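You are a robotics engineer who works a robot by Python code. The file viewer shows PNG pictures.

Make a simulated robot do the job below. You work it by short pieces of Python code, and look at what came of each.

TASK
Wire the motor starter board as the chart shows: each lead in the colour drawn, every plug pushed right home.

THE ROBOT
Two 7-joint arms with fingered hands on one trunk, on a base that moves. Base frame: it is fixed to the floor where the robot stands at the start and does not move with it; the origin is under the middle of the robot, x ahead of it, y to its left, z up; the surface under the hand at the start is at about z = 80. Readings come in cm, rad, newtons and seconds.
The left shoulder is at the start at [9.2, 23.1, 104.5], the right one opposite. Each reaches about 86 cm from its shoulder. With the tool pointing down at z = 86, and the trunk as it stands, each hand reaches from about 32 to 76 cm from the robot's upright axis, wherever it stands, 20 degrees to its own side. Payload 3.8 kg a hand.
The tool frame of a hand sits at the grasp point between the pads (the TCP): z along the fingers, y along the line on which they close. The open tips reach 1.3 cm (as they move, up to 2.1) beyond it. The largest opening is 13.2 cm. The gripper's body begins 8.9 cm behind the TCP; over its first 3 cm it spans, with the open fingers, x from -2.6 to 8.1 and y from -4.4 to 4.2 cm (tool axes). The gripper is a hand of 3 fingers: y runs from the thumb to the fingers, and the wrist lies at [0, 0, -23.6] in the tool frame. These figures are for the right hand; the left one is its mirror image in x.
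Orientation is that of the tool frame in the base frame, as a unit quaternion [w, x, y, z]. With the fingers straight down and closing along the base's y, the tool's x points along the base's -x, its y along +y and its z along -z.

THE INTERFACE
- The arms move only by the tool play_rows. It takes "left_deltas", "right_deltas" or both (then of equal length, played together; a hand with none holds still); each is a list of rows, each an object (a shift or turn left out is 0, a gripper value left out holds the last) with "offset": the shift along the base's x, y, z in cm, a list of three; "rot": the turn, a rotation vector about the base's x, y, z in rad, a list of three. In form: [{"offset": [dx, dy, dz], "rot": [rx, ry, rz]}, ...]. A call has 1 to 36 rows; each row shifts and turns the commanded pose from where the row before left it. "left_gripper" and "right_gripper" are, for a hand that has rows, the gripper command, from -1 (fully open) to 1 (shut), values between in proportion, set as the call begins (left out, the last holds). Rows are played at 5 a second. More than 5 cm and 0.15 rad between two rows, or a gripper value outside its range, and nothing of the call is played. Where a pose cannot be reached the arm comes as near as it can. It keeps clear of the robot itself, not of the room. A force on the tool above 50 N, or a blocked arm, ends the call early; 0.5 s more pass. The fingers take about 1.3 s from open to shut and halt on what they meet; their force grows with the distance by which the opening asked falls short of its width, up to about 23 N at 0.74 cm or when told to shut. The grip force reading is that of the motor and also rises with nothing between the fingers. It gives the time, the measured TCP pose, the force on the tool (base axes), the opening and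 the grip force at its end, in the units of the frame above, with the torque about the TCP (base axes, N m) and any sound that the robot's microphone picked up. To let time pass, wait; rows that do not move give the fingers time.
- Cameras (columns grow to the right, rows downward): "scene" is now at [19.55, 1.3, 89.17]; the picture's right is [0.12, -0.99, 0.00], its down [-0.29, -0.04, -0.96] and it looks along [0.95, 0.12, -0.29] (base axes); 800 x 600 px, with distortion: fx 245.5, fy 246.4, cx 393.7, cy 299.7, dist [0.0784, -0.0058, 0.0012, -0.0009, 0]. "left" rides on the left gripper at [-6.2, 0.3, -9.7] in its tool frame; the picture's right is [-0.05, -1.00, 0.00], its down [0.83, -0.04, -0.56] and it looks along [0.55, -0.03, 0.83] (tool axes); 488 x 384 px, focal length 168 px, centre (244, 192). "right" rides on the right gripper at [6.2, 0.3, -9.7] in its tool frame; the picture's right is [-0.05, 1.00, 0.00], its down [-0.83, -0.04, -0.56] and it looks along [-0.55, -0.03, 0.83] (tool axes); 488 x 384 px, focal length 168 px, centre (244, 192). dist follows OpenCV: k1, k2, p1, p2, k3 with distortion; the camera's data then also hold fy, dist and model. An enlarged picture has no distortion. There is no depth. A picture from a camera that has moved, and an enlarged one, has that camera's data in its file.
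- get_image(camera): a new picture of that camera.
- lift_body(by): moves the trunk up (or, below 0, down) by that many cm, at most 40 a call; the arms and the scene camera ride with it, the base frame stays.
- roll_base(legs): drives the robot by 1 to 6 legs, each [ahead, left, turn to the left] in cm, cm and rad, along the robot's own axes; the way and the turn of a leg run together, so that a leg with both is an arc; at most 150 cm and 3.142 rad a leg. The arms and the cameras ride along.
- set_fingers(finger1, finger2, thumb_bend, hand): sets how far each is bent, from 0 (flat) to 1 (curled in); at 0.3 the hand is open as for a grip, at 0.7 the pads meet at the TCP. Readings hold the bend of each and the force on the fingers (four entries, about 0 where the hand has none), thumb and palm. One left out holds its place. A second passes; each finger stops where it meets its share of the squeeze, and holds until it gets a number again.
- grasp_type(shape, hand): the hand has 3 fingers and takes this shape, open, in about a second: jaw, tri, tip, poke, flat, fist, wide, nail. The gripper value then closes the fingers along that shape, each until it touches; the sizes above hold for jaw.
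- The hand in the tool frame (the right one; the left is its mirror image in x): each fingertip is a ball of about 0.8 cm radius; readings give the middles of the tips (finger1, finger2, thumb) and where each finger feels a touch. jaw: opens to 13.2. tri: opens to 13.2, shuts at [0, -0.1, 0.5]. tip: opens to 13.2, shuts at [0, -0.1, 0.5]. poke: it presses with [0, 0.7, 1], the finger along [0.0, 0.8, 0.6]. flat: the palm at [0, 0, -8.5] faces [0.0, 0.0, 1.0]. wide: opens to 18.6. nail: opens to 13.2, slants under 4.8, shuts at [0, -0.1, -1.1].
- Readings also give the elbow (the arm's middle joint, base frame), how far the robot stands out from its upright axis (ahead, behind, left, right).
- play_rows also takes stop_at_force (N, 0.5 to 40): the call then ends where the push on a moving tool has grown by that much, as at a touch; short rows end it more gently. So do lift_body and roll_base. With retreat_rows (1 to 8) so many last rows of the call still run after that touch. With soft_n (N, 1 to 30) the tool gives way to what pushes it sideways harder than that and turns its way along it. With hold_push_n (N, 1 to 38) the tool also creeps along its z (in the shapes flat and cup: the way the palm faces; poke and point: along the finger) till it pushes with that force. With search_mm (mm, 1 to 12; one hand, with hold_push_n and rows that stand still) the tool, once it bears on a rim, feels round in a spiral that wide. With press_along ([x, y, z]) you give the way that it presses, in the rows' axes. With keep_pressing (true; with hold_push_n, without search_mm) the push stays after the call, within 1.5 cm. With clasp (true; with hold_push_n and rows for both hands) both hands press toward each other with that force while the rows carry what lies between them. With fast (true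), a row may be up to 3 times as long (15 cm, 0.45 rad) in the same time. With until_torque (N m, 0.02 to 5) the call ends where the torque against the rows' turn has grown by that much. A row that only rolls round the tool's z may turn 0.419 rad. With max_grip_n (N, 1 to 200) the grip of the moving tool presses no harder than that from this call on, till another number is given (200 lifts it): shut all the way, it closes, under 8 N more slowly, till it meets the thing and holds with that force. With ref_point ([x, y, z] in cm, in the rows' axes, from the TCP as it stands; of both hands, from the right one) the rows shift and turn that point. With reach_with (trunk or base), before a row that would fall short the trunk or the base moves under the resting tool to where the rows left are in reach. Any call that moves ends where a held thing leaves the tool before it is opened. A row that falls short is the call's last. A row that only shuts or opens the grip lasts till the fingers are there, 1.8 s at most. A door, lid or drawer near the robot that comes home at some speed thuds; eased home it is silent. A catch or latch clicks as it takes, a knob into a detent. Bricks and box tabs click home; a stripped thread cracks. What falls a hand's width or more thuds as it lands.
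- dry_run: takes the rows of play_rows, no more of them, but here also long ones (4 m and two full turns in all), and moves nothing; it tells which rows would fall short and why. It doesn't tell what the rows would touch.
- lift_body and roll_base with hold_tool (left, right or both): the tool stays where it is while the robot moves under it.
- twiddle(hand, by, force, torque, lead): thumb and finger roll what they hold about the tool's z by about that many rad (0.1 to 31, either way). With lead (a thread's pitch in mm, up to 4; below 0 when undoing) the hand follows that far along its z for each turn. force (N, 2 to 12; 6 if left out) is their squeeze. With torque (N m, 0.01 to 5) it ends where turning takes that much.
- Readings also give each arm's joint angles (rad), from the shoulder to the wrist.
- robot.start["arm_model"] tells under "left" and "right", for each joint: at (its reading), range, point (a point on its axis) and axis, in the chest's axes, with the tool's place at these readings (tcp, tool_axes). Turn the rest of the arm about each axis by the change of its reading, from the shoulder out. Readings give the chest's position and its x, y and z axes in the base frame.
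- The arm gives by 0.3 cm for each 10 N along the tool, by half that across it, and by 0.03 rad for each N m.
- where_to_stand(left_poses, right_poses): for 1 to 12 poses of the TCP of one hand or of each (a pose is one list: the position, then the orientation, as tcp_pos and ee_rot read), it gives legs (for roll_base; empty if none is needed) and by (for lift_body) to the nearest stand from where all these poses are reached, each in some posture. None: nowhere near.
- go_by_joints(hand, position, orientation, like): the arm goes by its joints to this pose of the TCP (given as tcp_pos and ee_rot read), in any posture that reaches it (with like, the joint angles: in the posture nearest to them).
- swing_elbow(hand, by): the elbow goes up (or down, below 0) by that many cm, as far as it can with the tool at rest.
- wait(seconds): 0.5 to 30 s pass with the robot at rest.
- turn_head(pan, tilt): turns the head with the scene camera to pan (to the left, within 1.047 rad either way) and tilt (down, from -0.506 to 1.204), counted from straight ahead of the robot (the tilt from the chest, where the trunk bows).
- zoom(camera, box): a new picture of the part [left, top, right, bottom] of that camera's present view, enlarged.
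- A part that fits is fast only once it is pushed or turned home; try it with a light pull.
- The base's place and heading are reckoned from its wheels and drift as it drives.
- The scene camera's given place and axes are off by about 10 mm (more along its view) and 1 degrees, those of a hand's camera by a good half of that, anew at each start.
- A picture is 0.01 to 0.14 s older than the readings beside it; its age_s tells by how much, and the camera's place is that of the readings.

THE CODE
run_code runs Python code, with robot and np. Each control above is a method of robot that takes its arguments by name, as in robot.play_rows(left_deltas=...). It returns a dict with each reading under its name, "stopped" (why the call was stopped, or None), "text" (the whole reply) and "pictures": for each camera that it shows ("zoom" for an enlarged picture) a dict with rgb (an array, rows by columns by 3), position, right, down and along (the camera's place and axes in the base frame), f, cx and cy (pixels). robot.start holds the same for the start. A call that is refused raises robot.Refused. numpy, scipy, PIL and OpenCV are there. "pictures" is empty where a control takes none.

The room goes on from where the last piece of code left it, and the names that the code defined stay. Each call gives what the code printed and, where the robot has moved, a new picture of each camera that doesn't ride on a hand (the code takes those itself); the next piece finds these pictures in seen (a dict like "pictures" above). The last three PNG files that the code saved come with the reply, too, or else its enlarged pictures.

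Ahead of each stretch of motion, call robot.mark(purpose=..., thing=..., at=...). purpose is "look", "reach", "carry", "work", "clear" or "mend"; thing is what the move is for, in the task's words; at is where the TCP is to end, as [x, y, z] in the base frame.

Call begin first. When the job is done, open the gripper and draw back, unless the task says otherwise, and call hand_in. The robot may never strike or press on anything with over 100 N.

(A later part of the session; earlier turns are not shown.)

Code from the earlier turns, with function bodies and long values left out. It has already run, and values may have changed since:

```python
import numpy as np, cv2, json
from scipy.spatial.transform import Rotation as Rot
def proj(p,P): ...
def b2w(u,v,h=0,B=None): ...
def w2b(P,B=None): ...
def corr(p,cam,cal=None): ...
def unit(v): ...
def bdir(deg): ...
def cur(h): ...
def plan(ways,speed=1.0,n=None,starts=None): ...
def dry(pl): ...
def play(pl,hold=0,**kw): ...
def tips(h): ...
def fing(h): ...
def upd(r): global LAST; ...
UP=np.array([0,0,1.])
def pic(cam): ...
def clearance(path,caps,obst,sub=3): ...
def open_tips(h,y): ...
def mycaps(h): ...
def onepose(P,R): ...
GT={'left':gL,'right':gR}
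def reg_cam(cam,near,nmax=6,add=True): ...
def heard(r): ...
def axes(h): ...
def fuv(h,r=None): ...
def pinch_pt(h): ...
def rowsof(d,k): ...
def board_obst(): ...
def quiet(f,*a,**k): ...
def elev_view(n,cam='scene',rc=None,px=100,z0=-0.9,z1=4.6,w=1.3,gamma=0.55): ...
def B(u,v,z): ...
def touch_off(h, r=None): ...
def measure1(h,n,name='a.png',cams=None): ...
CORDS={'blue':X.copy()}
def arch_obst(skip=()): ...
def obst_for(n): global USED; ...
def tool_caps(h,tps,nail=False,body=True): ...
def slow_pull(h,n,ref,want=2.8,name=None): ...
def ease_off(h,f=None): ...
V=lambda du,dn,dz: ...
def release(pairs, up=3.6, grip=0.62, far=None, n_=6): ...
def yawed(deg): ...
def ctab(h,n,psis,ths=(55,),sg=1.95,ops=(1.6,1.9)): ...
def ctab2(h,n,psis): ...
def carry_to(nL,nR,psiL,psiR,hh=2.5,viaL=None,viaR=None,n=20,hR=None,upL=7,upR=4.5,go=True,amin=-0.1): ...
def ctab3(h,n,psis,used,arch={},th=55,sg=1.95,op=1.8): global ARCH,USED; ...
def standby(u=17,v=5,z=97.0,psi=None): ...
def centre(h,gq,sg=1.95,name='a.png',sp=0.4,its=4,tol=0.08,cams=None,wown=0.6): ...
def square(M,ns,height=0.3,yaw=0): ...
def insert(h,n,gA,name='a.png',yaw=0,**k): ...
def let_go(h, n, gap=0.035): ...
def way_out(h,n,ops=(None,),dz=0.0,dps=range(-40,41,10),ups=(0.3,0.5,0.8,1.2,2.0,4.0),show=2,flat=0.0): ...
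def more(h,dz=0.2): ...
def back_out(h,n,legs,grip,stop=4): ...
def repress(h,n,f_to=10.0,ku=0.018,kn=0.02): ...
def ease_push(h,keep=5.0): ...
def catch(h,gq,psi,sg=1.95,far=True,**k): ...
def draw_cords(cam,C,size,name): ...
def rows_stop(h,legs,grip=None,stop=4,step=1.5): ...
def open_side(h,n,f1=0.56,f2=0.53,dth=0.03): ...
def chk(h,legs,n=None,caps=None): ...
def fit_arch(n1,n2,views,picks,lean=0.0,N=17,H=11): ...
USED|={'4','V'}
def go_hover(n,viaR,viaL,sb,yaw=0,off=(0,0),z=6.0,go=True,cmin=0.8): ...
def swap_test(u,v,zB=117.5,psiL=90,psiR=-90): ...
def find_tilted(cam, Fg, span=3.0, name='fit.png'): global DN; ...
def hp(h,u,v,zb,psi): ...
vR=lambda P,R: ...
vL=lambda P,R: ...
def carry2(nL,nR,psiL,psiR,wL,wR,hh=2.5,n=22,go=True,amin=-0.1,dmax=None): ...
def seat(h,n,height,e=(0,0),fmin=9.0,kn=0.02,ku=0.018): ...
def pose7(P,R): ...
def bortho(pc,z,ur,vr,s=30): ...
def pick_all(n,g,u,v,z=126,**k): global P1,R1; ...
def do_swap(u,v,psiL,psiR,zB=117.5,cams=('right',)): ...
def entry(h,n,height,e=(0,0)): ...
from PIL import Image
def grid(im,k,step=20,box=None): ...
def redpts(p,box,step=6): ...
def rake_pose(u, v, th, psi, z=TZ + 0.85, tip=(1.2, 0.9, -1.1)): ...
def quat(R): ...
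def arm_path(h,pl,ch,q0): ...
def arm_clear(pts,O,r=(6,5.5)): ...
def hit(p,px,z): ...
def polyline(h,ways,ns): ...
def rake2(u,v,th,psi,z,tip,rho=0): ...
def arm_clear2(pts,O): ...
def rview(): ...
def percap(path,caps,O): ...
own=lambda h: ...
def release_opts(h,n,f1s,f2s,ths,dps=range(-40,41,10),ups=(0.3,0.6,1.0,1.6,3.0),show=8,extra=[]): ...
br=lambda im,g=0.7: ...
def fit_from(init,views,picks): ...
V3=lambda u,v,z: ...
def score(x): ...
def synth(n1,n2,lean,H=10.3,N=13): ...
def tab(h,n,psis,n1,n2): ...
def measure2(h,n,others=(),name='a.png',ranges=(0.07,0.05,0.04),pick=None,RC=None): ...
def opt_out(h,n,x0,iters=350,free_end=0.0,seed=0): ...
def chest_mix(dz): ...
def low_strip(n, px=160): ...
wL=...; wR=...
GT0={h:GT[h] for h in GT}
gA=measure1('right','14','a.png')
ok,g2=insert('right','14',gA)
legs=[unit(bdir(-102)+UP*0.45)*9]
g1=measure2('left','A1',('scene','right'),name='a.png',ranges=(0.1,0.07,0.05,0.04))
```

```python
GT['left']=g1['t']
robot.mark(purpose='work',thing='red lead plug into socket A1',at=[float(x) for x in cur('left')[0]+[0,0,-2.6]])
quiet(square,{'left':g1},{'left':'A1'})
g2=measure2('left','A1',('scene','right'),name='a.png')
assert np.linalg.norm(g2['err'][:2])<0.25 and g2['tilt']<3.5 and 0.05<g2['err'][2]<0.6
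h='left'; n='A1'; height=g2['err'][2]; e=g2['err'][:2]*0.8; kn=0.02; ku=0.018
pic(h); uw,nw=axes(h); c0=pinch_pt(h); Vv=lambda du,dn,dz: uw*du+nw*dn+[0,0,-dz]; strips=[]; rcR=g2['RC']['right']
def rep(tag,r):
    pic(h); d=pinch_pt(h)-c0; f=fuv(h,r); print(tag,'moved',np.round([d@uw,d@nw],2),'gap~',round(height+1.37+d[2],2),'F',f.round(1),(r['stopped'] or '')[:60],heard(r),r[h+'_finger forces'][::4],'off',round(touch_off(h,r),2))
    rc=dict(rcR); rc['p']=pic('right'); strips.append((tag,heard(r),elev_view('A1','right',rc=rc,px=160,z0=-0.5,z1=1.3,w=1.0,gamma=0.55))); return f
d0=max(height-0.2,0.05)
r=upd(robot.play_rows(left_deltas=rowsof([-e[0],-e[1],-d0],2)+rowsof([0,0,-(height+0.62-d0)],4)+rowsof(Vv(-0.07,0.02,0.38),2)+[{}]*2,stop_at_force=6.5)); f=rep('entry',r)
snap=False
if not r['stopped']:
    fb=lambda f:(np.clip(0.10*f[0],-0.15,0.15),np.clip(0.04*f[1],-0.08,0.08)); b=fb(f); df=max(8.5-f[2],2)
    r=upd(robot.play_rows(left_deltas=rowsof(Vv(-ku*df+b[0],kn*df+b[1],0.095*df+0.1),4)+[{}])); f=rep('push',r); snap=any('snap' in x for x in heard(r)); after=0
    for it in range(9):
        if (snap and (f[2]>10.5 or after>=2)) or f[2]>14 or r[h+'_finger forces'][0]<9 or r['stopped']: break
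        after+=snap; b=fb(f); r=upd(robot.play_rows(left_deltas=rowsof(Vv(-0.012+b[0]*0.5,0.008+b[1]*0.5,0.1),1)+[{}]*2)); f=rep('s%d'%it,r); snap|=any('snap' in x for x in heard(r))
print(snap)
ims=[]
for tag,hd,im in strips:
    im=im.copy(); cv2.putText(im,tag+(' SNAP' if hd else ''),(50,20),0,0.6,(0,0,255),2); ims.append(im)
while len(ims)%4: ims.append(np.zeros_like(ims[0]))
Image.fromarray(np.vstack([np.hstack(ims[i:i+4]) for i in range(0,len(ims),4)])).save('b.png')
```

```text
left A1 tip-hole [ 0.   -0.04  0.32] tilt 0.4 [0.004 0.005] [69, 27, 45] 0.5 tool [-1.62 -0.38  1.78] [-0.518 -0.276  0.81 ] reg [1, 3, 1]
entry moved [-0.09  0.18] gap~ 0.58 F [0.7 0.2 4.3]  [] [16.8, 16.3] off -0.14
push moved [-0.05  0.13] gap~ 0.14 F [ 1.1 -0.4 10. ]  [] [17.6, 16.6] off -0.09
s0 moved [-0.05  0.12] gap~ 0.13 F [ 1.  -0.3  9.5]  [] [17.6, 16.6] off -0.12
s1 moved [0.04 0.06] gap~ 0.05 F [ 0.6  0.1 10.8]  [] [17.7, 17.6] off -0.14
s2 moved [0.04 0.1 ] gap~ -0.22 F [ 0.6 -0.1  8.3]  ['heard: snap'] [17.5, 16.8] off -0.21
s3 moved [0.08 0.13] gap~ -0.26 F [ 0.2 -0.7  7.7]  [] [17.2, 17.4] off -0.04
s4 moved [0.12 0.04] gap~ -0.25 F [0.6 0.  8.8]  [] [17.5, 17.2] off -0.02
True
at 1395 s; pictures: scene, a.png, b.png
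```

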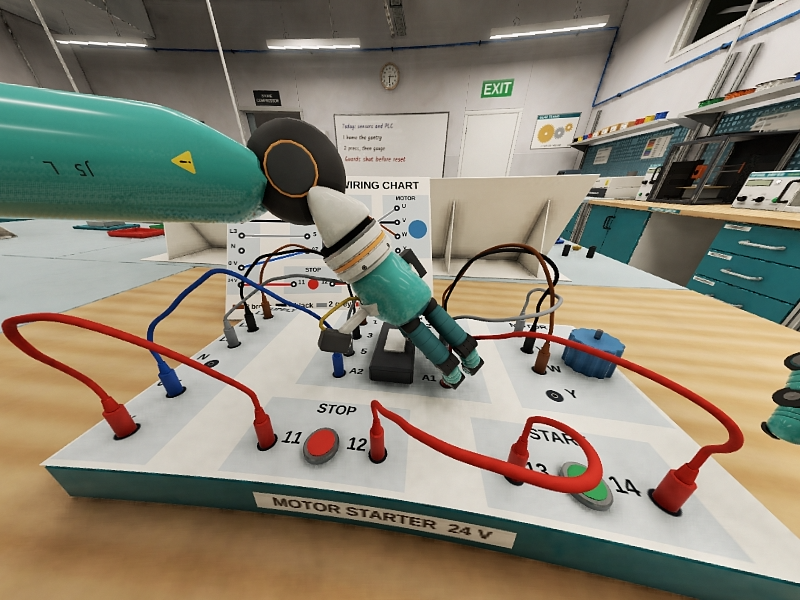

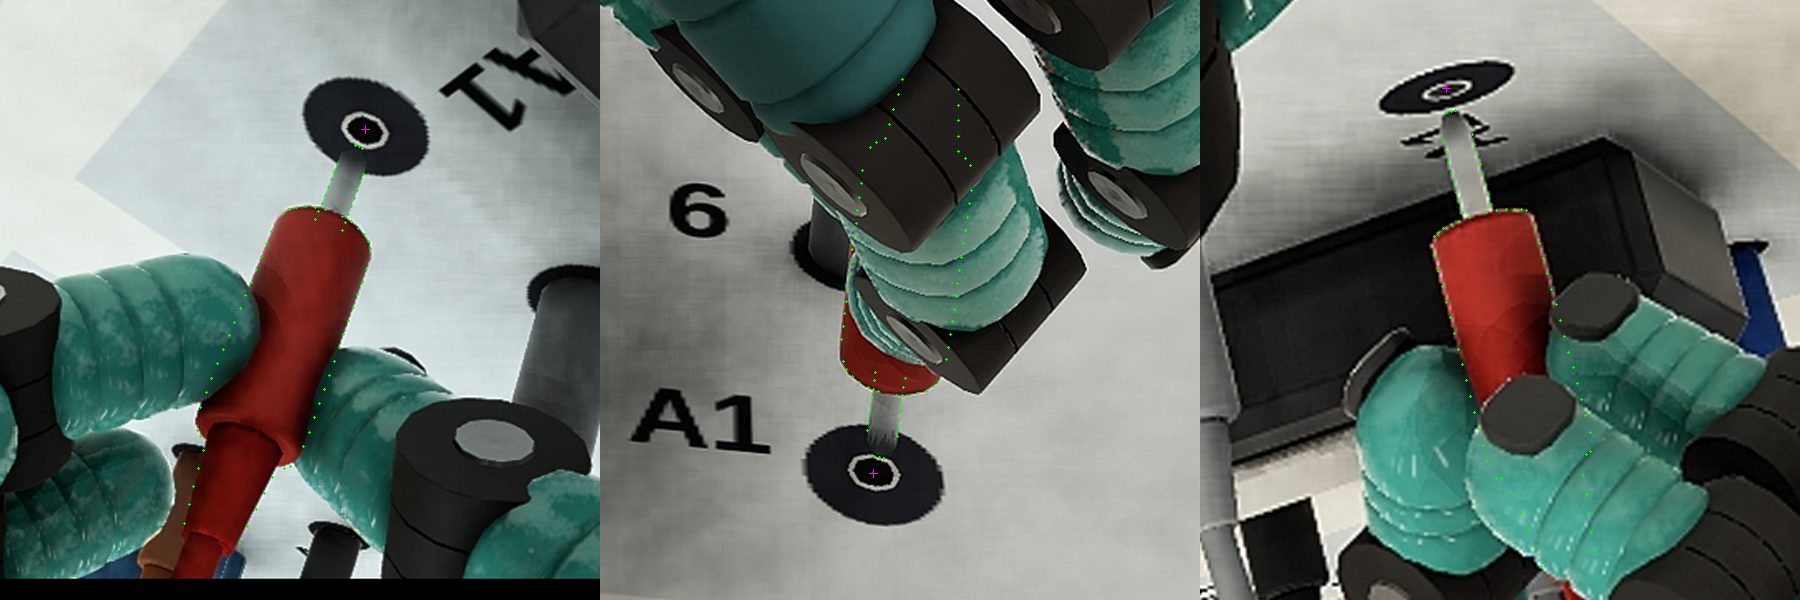

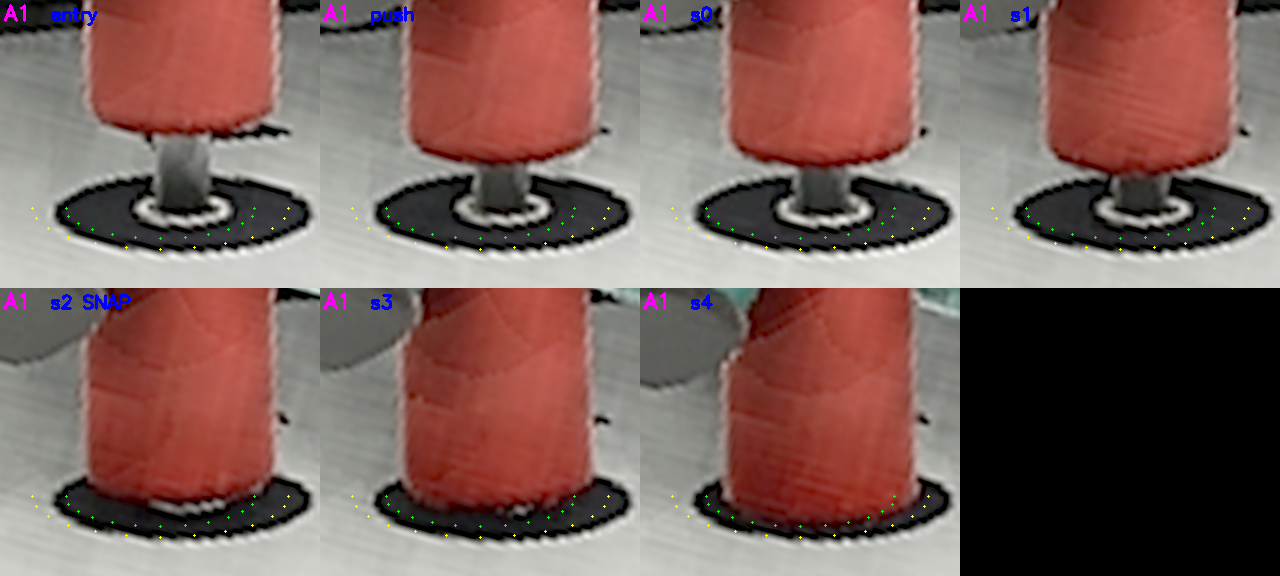

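```python
ims=[elev_view('A1',c,gamma=0.45) for c in ('scene','left','right')]; Image.fromarray(np.hstack(ims)).resize((1170,825),Image.BICUBIC).save('b.png')
```

```text
at 1395 s; pictures: b.png
```

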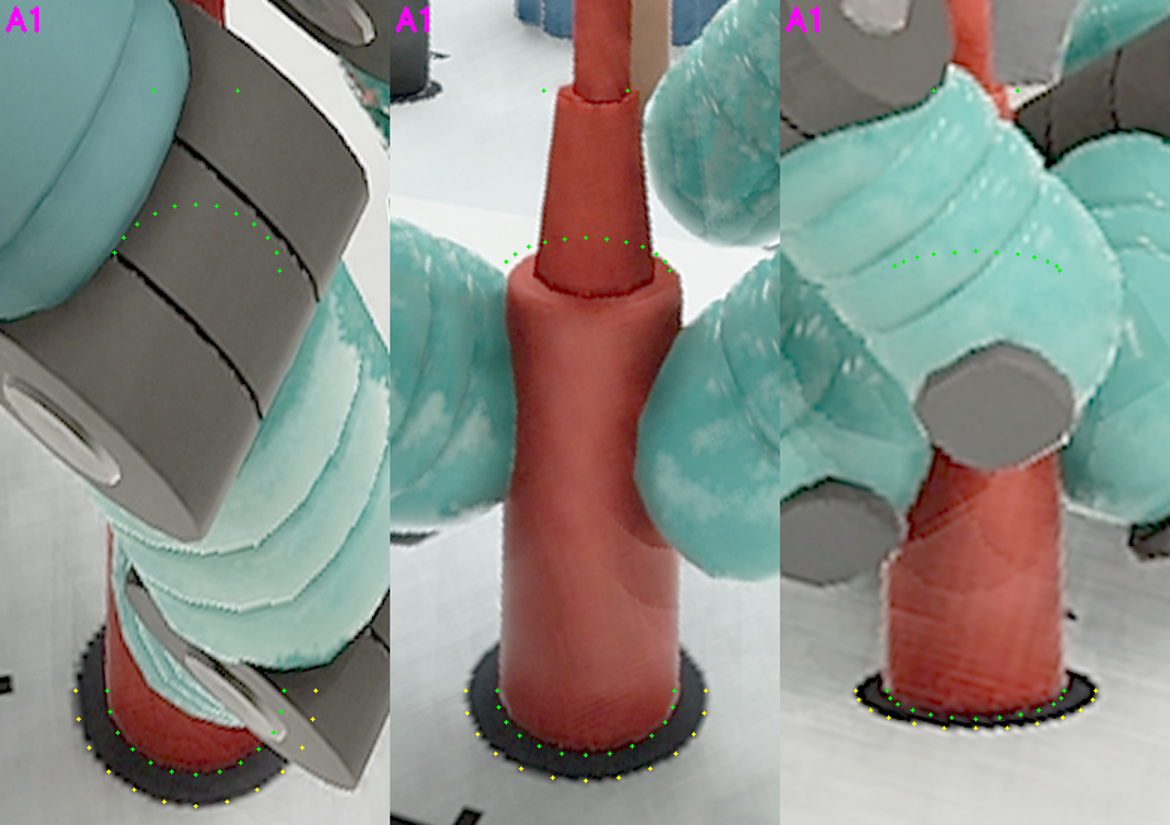

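```python
r=upd(robot.play_rows(left_deltas=rowsof(Vv(-0.015,0.012,0.14),1)+[{}]*2)); f=rep('last',r)
robot.mark(purpose='clear',thing='red lead plug in socket A1',at=[float(x) for x in cur('left')[0]+V3(4,-4,12)])
ease_push('left',4.0); open_side('left','A1',f1=0.54,f2=0.50,dth=0.04)
print([w2b(t).round(1) for t in tips('left')])
p=pic('right'); q=pic('left'); Image.fromarray(np.hstack([q['rgb'],p['rgb']]).astype(np.uint8)).resize((1464,576),Image.BICUBIC).save('b.png')
Image.fromarray(np.hstack([s_[2] for s_ in strips[-3:]])).save('a.png')
```

```text
last moved [-0.07  0.08] gap~ -0.33 F [ 0.7 -0.2 11.6]  [] [17.7, 17.2] off -0.04
eased [1.8 0.1 6.6]
left tips [[-1.3, 3.41, 0.46], [1.23, 4.09, 0.5], [-0.03, -1.45, 0.41]] bend [0.55, 0.5, 0.66] forces [0.1, 0.0, 0.1, 0.1, 0.1, 0.0] touch None F [-0.27, 0.16, 1.52] grip 0.1
[array([13.2,  6.1,  1.9]), array([11.2,  7. ,  3.3]), array([14.9, 10.8,  1.3])]
at 1398 s; pictures: scene, b.png, a.png
```

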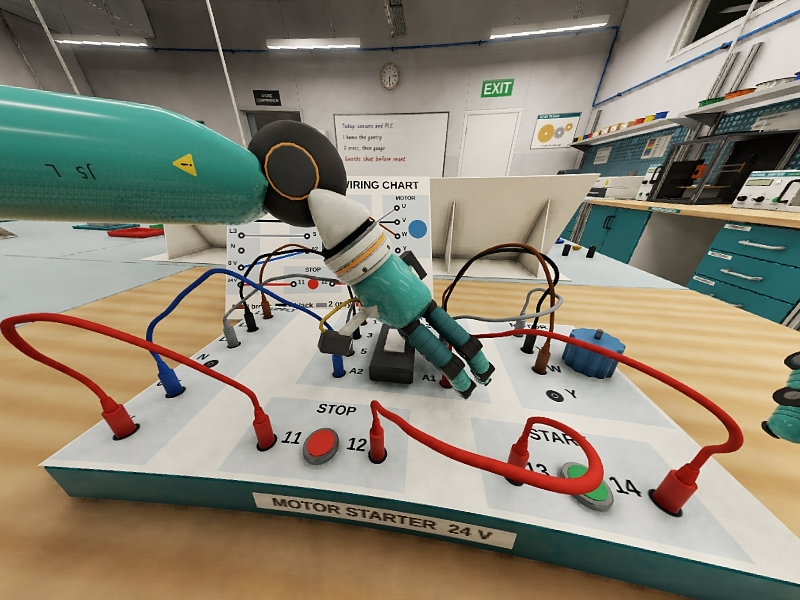

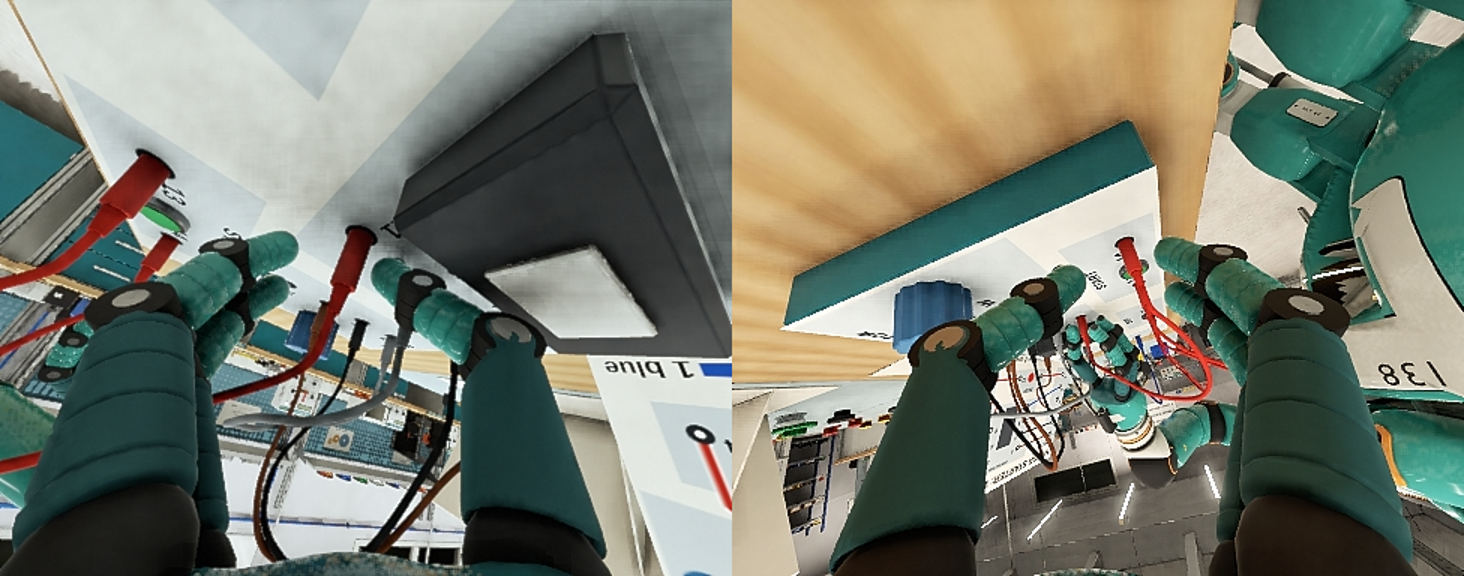

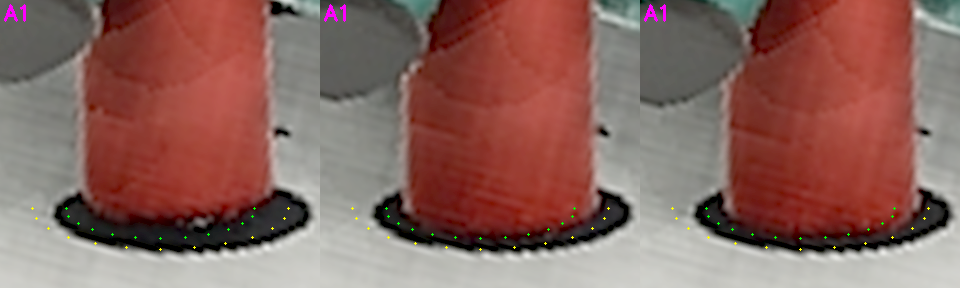

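```python
ps=pic('scene'); Vs=[corr(ps,'scene'),corr(p,'right'),corr(q,'left')]
pk=[[(480,337),(510,335),(545,338),(590,347),(630,362),(670,382),(705,405),(730,428),(739,442),(725,449),(705,455)],
    [((x-732)/1.5,y/1.5) for x,y in ((1088,350),(1100,372),(1130,388),(1160,397),(1190,398),(1208,385),(1200,363),(1178,345),(1155,320),(1143,292))],
    [(x/1.5,y/1.5) for x,y in ((331,315),(320,345),(300,367),(265,383),(220,398),(30,460),(5,467))]]
init=np.array([b2w(*w) for w in ((14.5,9,4),(14.3,8.8,5.9),(13.3,8,7.3),(11.9,7,8.3),(10.4,5.8,9.2),(8.8,4.4,10),(7.2,3,10.8),(5.6,1.6,11.3),(4,0.2,11.5),(2.5,-1,11.1),(1.3,-1.6,9.8),(0.6,-1.2,8.2),(0.2,-0.5,6.8),(0,-0.1,5.4),(0,0,4))])
Y2=fit_from(init,Vs,pk); CORDS['red2']=Y2
ims=[]
for p_ in Vs:
    im=np.asarray(p_['rgb']).astype(np.uint8); k=450/im.shape[0]; im=cv2.resize(im,None,fx=k,fy=k).copy()
    for q_ in proj(p_,Y2)*k: cv2.circle(im,(int(q_[0]),int(q_[1])),3,(255,255,0),-1)
    ims.append(im)
Image.fromarray(np.hstack(ims)).save('a.png')
P,R=cur('left'); print(clearance(onepose(P,R),mycaps('left'),arch_obst()))
legs=opt_out('left','A1',[0.5,0.0,0.7, 2.0,-1.2,2.6, 4,-4,6.5, 5,-5,13],iters=450,free_end=0.3)
```

```text
cost 24.7 len 29.7
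[[14.5, 9.0, 4.0], [13.7, 9.4, 5.9], [12.5, 8.3, 7.3], [11.5, 6.9, 8.5], [10.7, 5.3, 9.8], [10.3, 3.7, 11.1], [9.9, 1.9, 12.1], [8.6, 0.3, 12.5], [7.0, -1.1, 12.5], [5.2, -2.1, 11.9], [3.4, -2.2, 10.7], [1.9, -1.6, 9.4], [0.4, -1.1, 7.9], [-0.1, -0.2, 6.1], [0.0, 0.0, 4.0]]
(1.07, {'row': np.float64(0.0), 'cap': 7, 'ob': 124})
0.2464511998537537 (0.3, 1.02, 0.52)
[ 0.16 -0.01  0.95  2.75 -0.74  4.51  5.25 -3.63  8.18  5.37 -4.19  9.66] 0.69 (0.71, 0.74, 0.41)
at 1398 s; pictures: a.png
```

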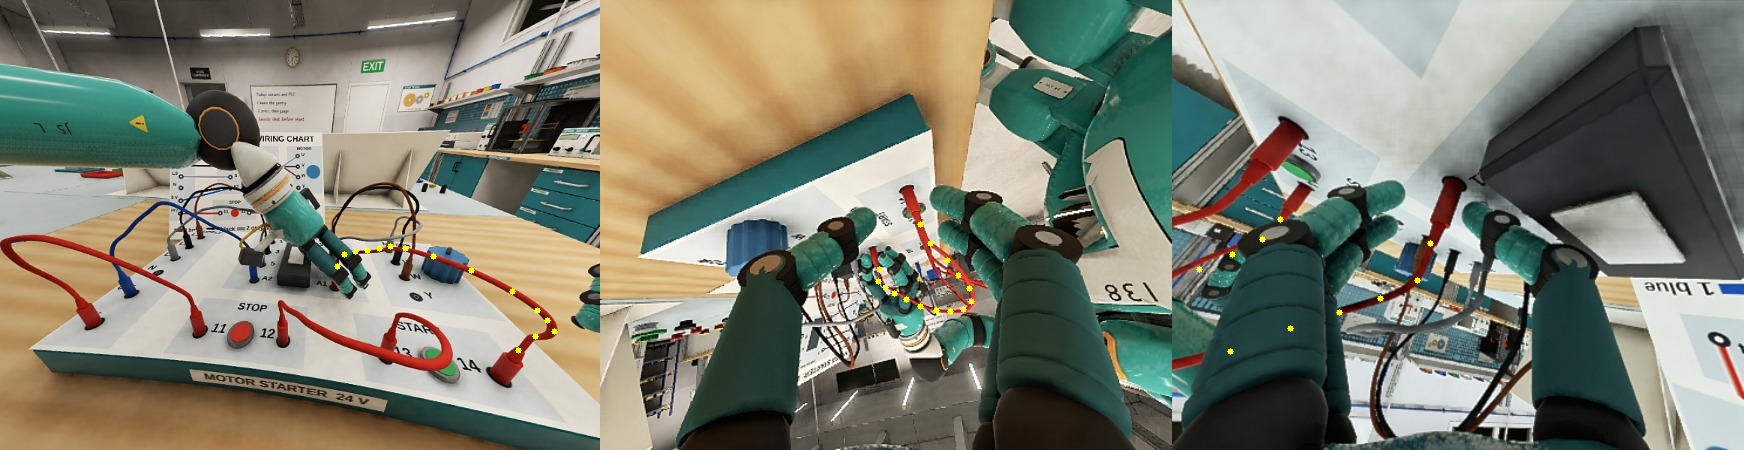

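```python
legs2=legs[:3]+[V3(0.8,-1.0,5.5)]
P,R=cur('left'); pts=np.cumsum([np.zeros(3)]+legs2,0); path=(P+pts[1:],Rot.from_matrix([R]*4)); O,AO=obst_for('A1'); c=(clearance(path,mycaps('left'),O,5),clearance(path,mycaps('left'),AO,6)); print(c); assert min(c[0][0],c[1][0])>0.5
ok=rows_stop('left',legs2); fing('left'); print([w2b(t).round(1) for t in tips('left')])
p=pic('right'); q=pic('left'); Image.fromarray(np.hstack([q['rgb'],p['rgb']]).astype(np.uint8)).resize((1464,576),Image.BICUBIC).save('b.png')
```

```text
((0.71, {'row': np.float64(0.0), 'cap': 10, 'ob': 45}), (0.74, {'row': np.float64(0.0), 'cap': 7, 'ob': 124}))
left moved [-3.4  6.9 13.6]  [] [0.4, -0.2, -0.6] None
left tips [[-1.29, 3.36, 0.47], [1.23, 4.09, 0.5], [-0.03, -1.45, 0.41]] bend [0.54, 0.5, 0.66] forces [0.0, 0.1, 0.0, 0.0, 0.0, 0.1] touch None F [0.4, -0.2, -0.6] grip 0.0
[array([19.4,  1.5, 15.5]), array([17.4,  2.4, 17. ]), array([21.1,  6.2, 14.9])]
at 1404 s; pictures: scene, b.png
```

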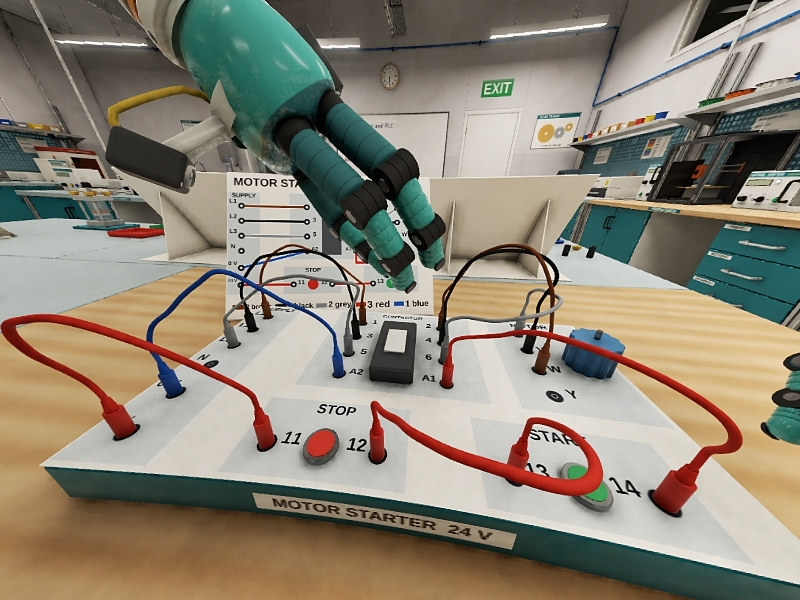

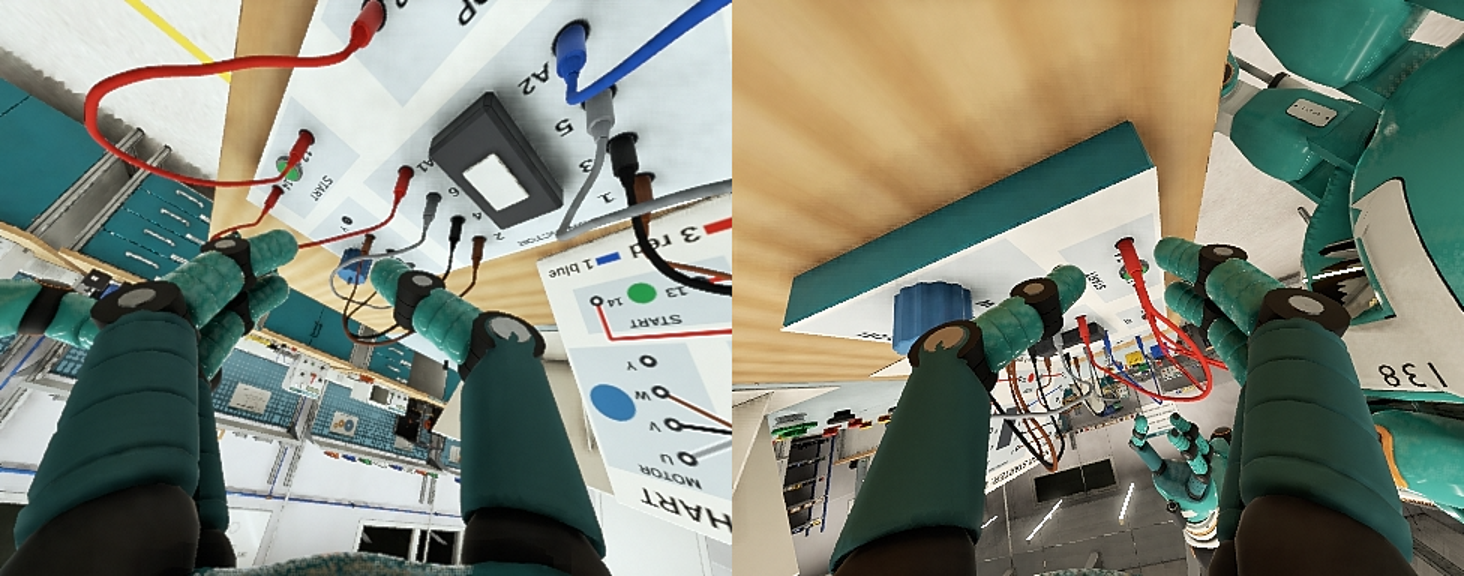

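```python
USED|={'A1','14','12','13','6','U','11'}
rcS=quiet(reg_cam,'scene',['N','Y'],4); print(rcS['n'])
names=['24V','0V','L3','L2','L1','A2','5','3','1','11','12','13','14','A1','6','4','2','W','V','U']
E={n:elev_view(n,'scene',rc=rcS,px=110,z0=-1.0,z1=4.5,w=1.0,gamma=0.5) for n in names}
Image.fromarray(np.vstack([np.hstack([E[n] for n in names[0:5]+names[5:7]]),np.hstack([E[n] for n in names[7:14]])])).save('a.png')
Image.fromarray(np.hstack([E[n] for n in names[14:]])).save('b.png')
ims=[elev_view(n,c,gamma=0.45,px=130,w=1.0) for n,c in (('14','right'),('A1','right'),('A1','left'),('4','left'),('2','left'),('6','left'))]; Image.fromarray(np.hstack(ims)).save('c.png')
```

```text
2
at 1404 s; pictures: a.png, b.png, c.png
```

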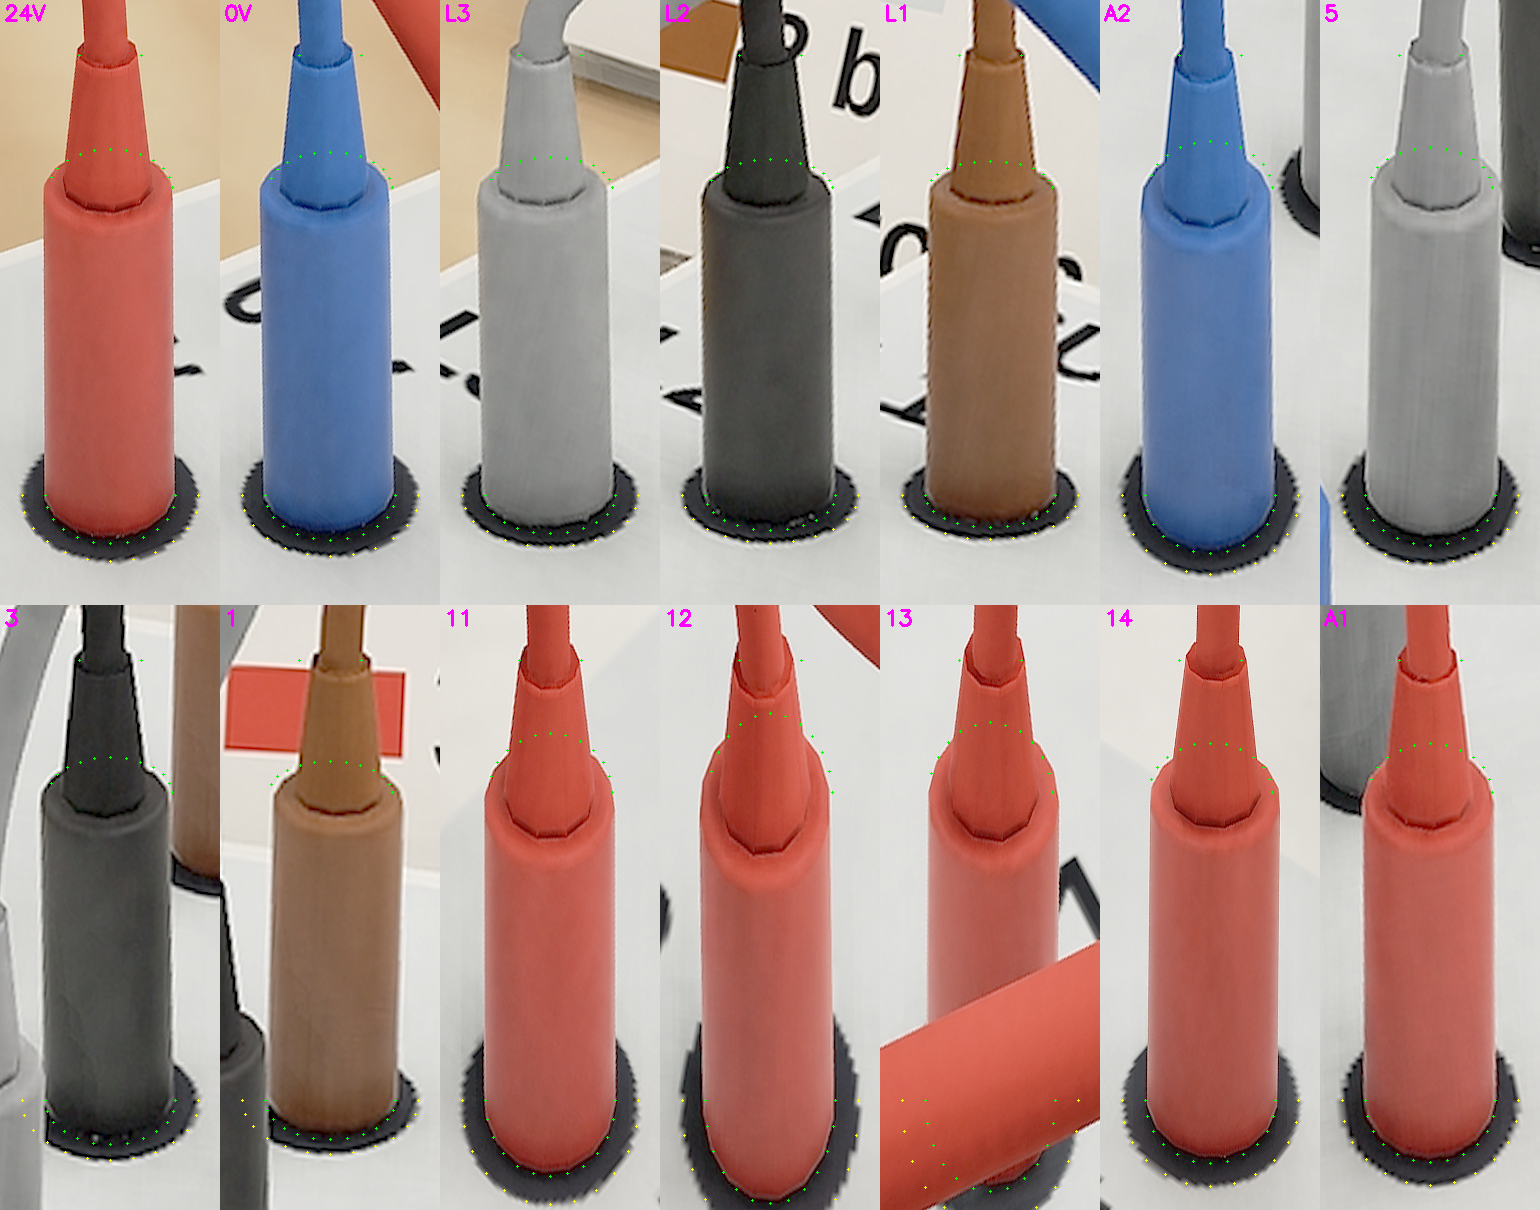

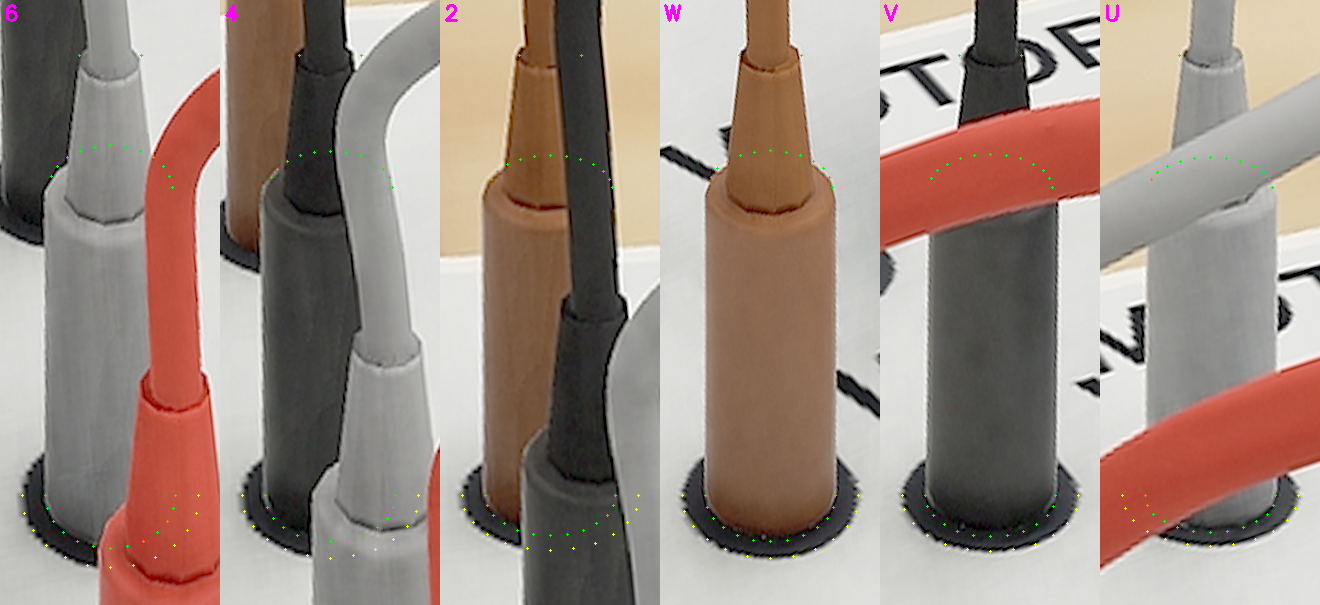

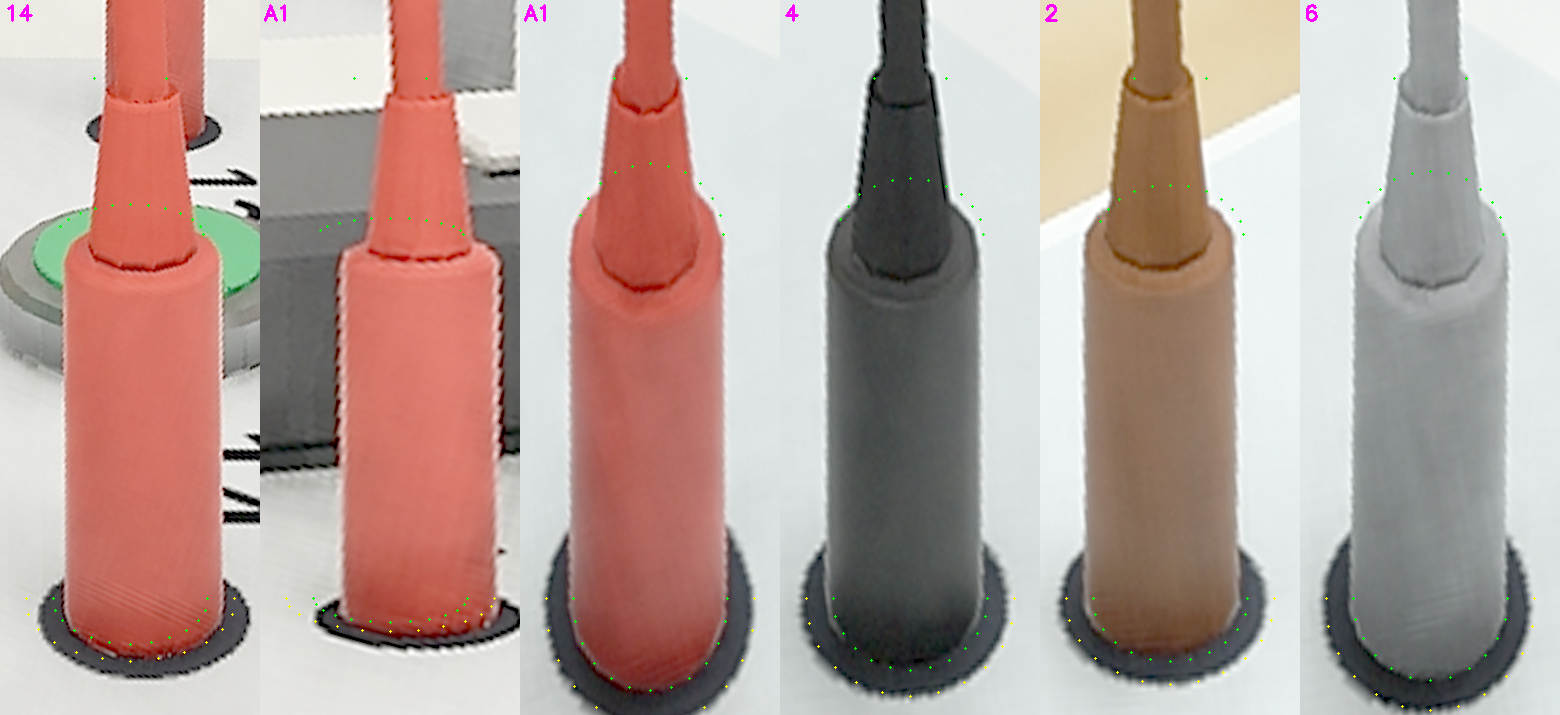

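```python
Pl0,Rl0=cur('left'); P0,R0=cur('right')
Ple=B(38,1,113); Pre=B(-18,2,99)
pl=plan({'left':[(Pl0+V3(3,-1,6),Rl0),(Ple,Rl0)],'right':[(P0+V3(-5,0,4),R0),(Pre,R0)]},n=12); t=dry(pl)
cl={h:(clearance(pl[h],tool_caps(h,open_tips(h,7.4)),arch_obst())[0],clearance(pl[h],tool_caps(h,open_tips(h,7.4)),board_obst())[0]) for h in pl}; print(t,cl)
assert 'every row' in t and min(min(v) for v in cl.values())>1.5
robot.mark(purpose='clear',thing='motor starter board',at=[float(x) for x in Ple])
r=play(pl,left_gripper=-1.0,right_gripper=-1.0); print(r['left_gripper_width'],r['right_gripper_width'])
Z=robot.zoom(camera='scene',box=[215,165,445,337])['pictures']['zoom']; Image.fromarray(np.asarray(Z['rgb']).astype(np.uint8)).save('a.png')
Z=robot.zoom(camera='scene',box=[130,225,640,520])['pictures']['zoom']; Image.fromarray(np.asarray(Z['rgb']).astype(np.uint8)).resize((1400,int(1400*Z['rgb'].shape[0]/Z['rgb'].shape[1])),Image.BICUBIC).save('b.png')
```

```text
every row is in reach {'left': (2.45, 7.92), 'right': (5.23, 4.83)}
left at [ 48.71  55.1  112.73] off [-0.09 -0.37 -0.27] ang 0.14 F [-0.3, -0.2, 0.3] q [ 1.16  1.68 -0.55  2.14 -0.87  1.25  1.47]
right at [38.75  0.52 98.79] off [-0.25  0.2  -0.21] ang 0.13 F [0.3, -0.2, -0.1] q [ 0.34  1.44 -0.01  1.79  2.09 -1.57 -2.46]
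['stops so far: 1, the hardest at 54 N']
13.09 13.16
at 1407 s; pictures: scene, a.png, b.png
```

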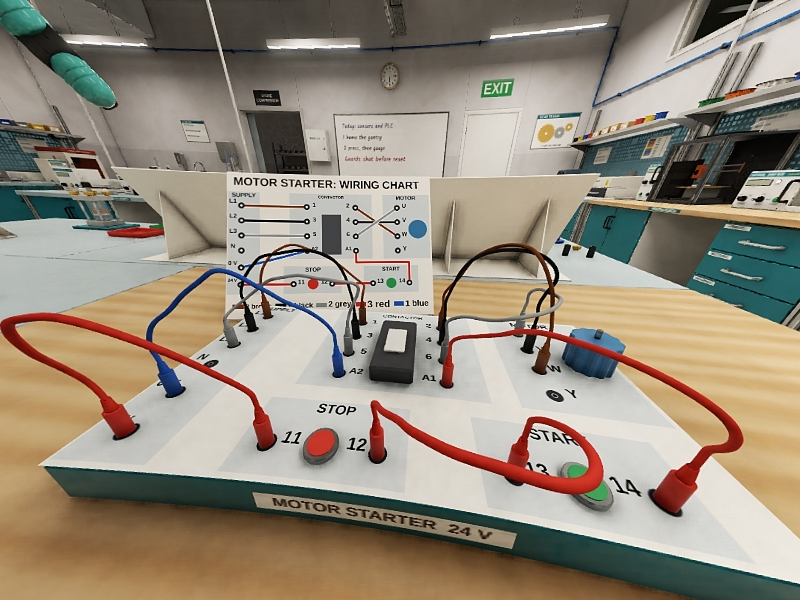

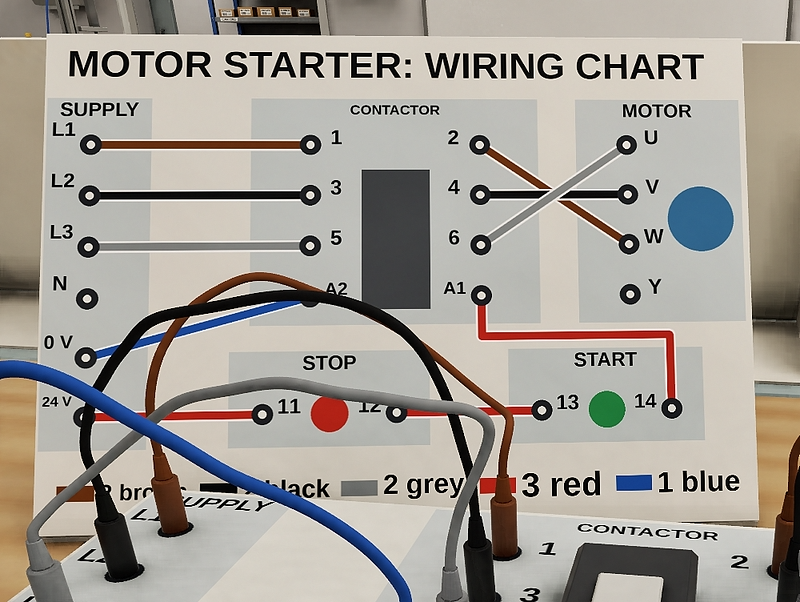

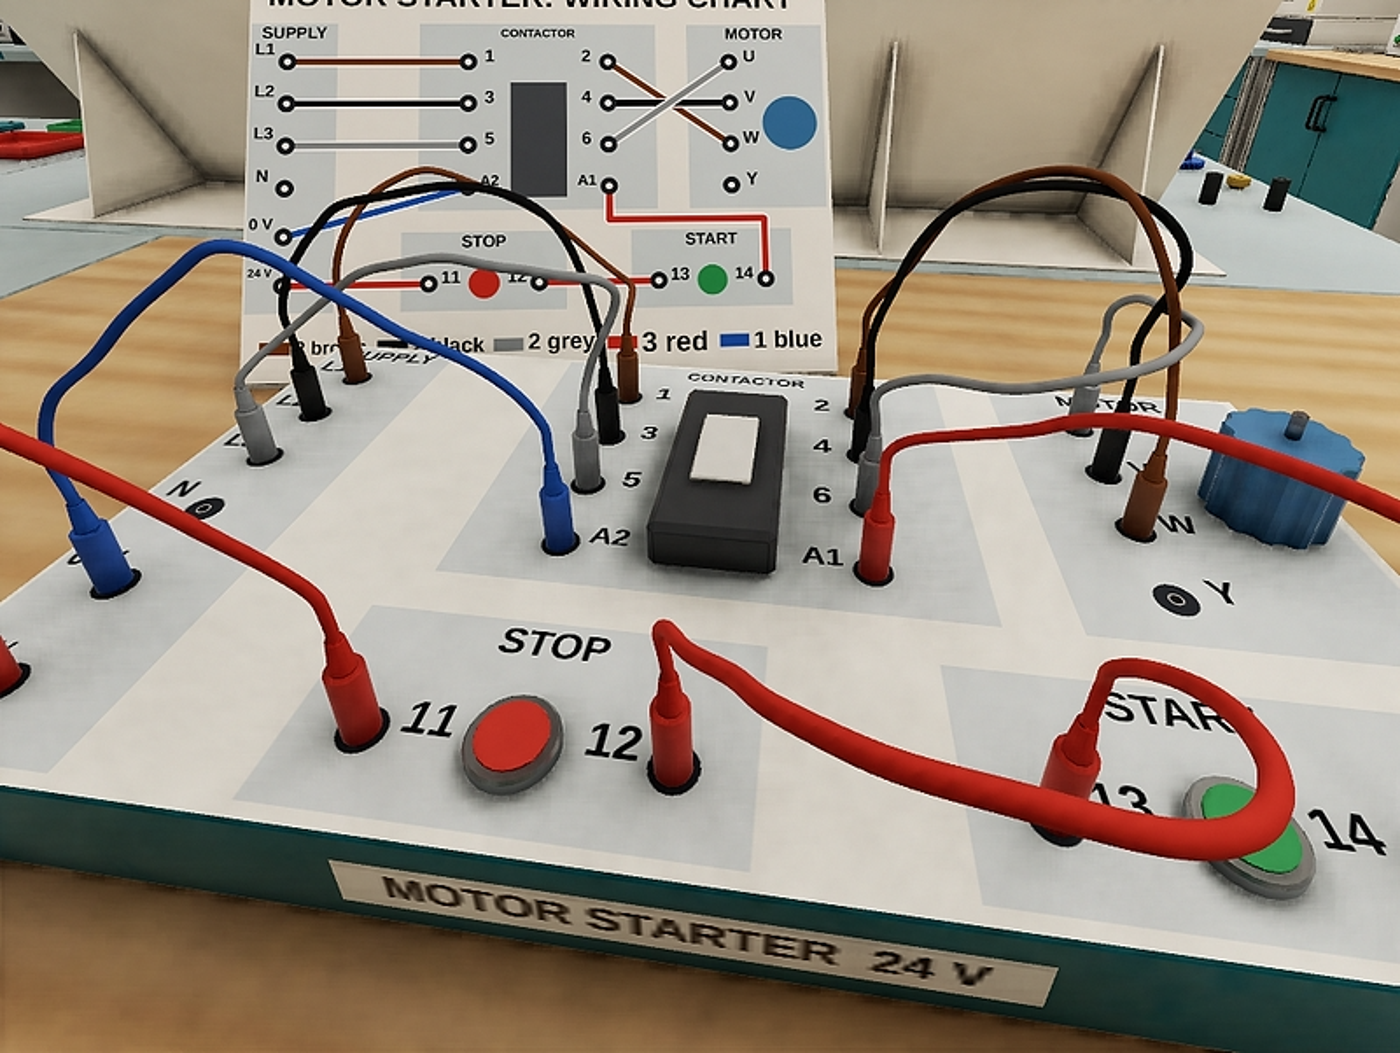

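Request:
hand_in()

```text
Handed in.
```

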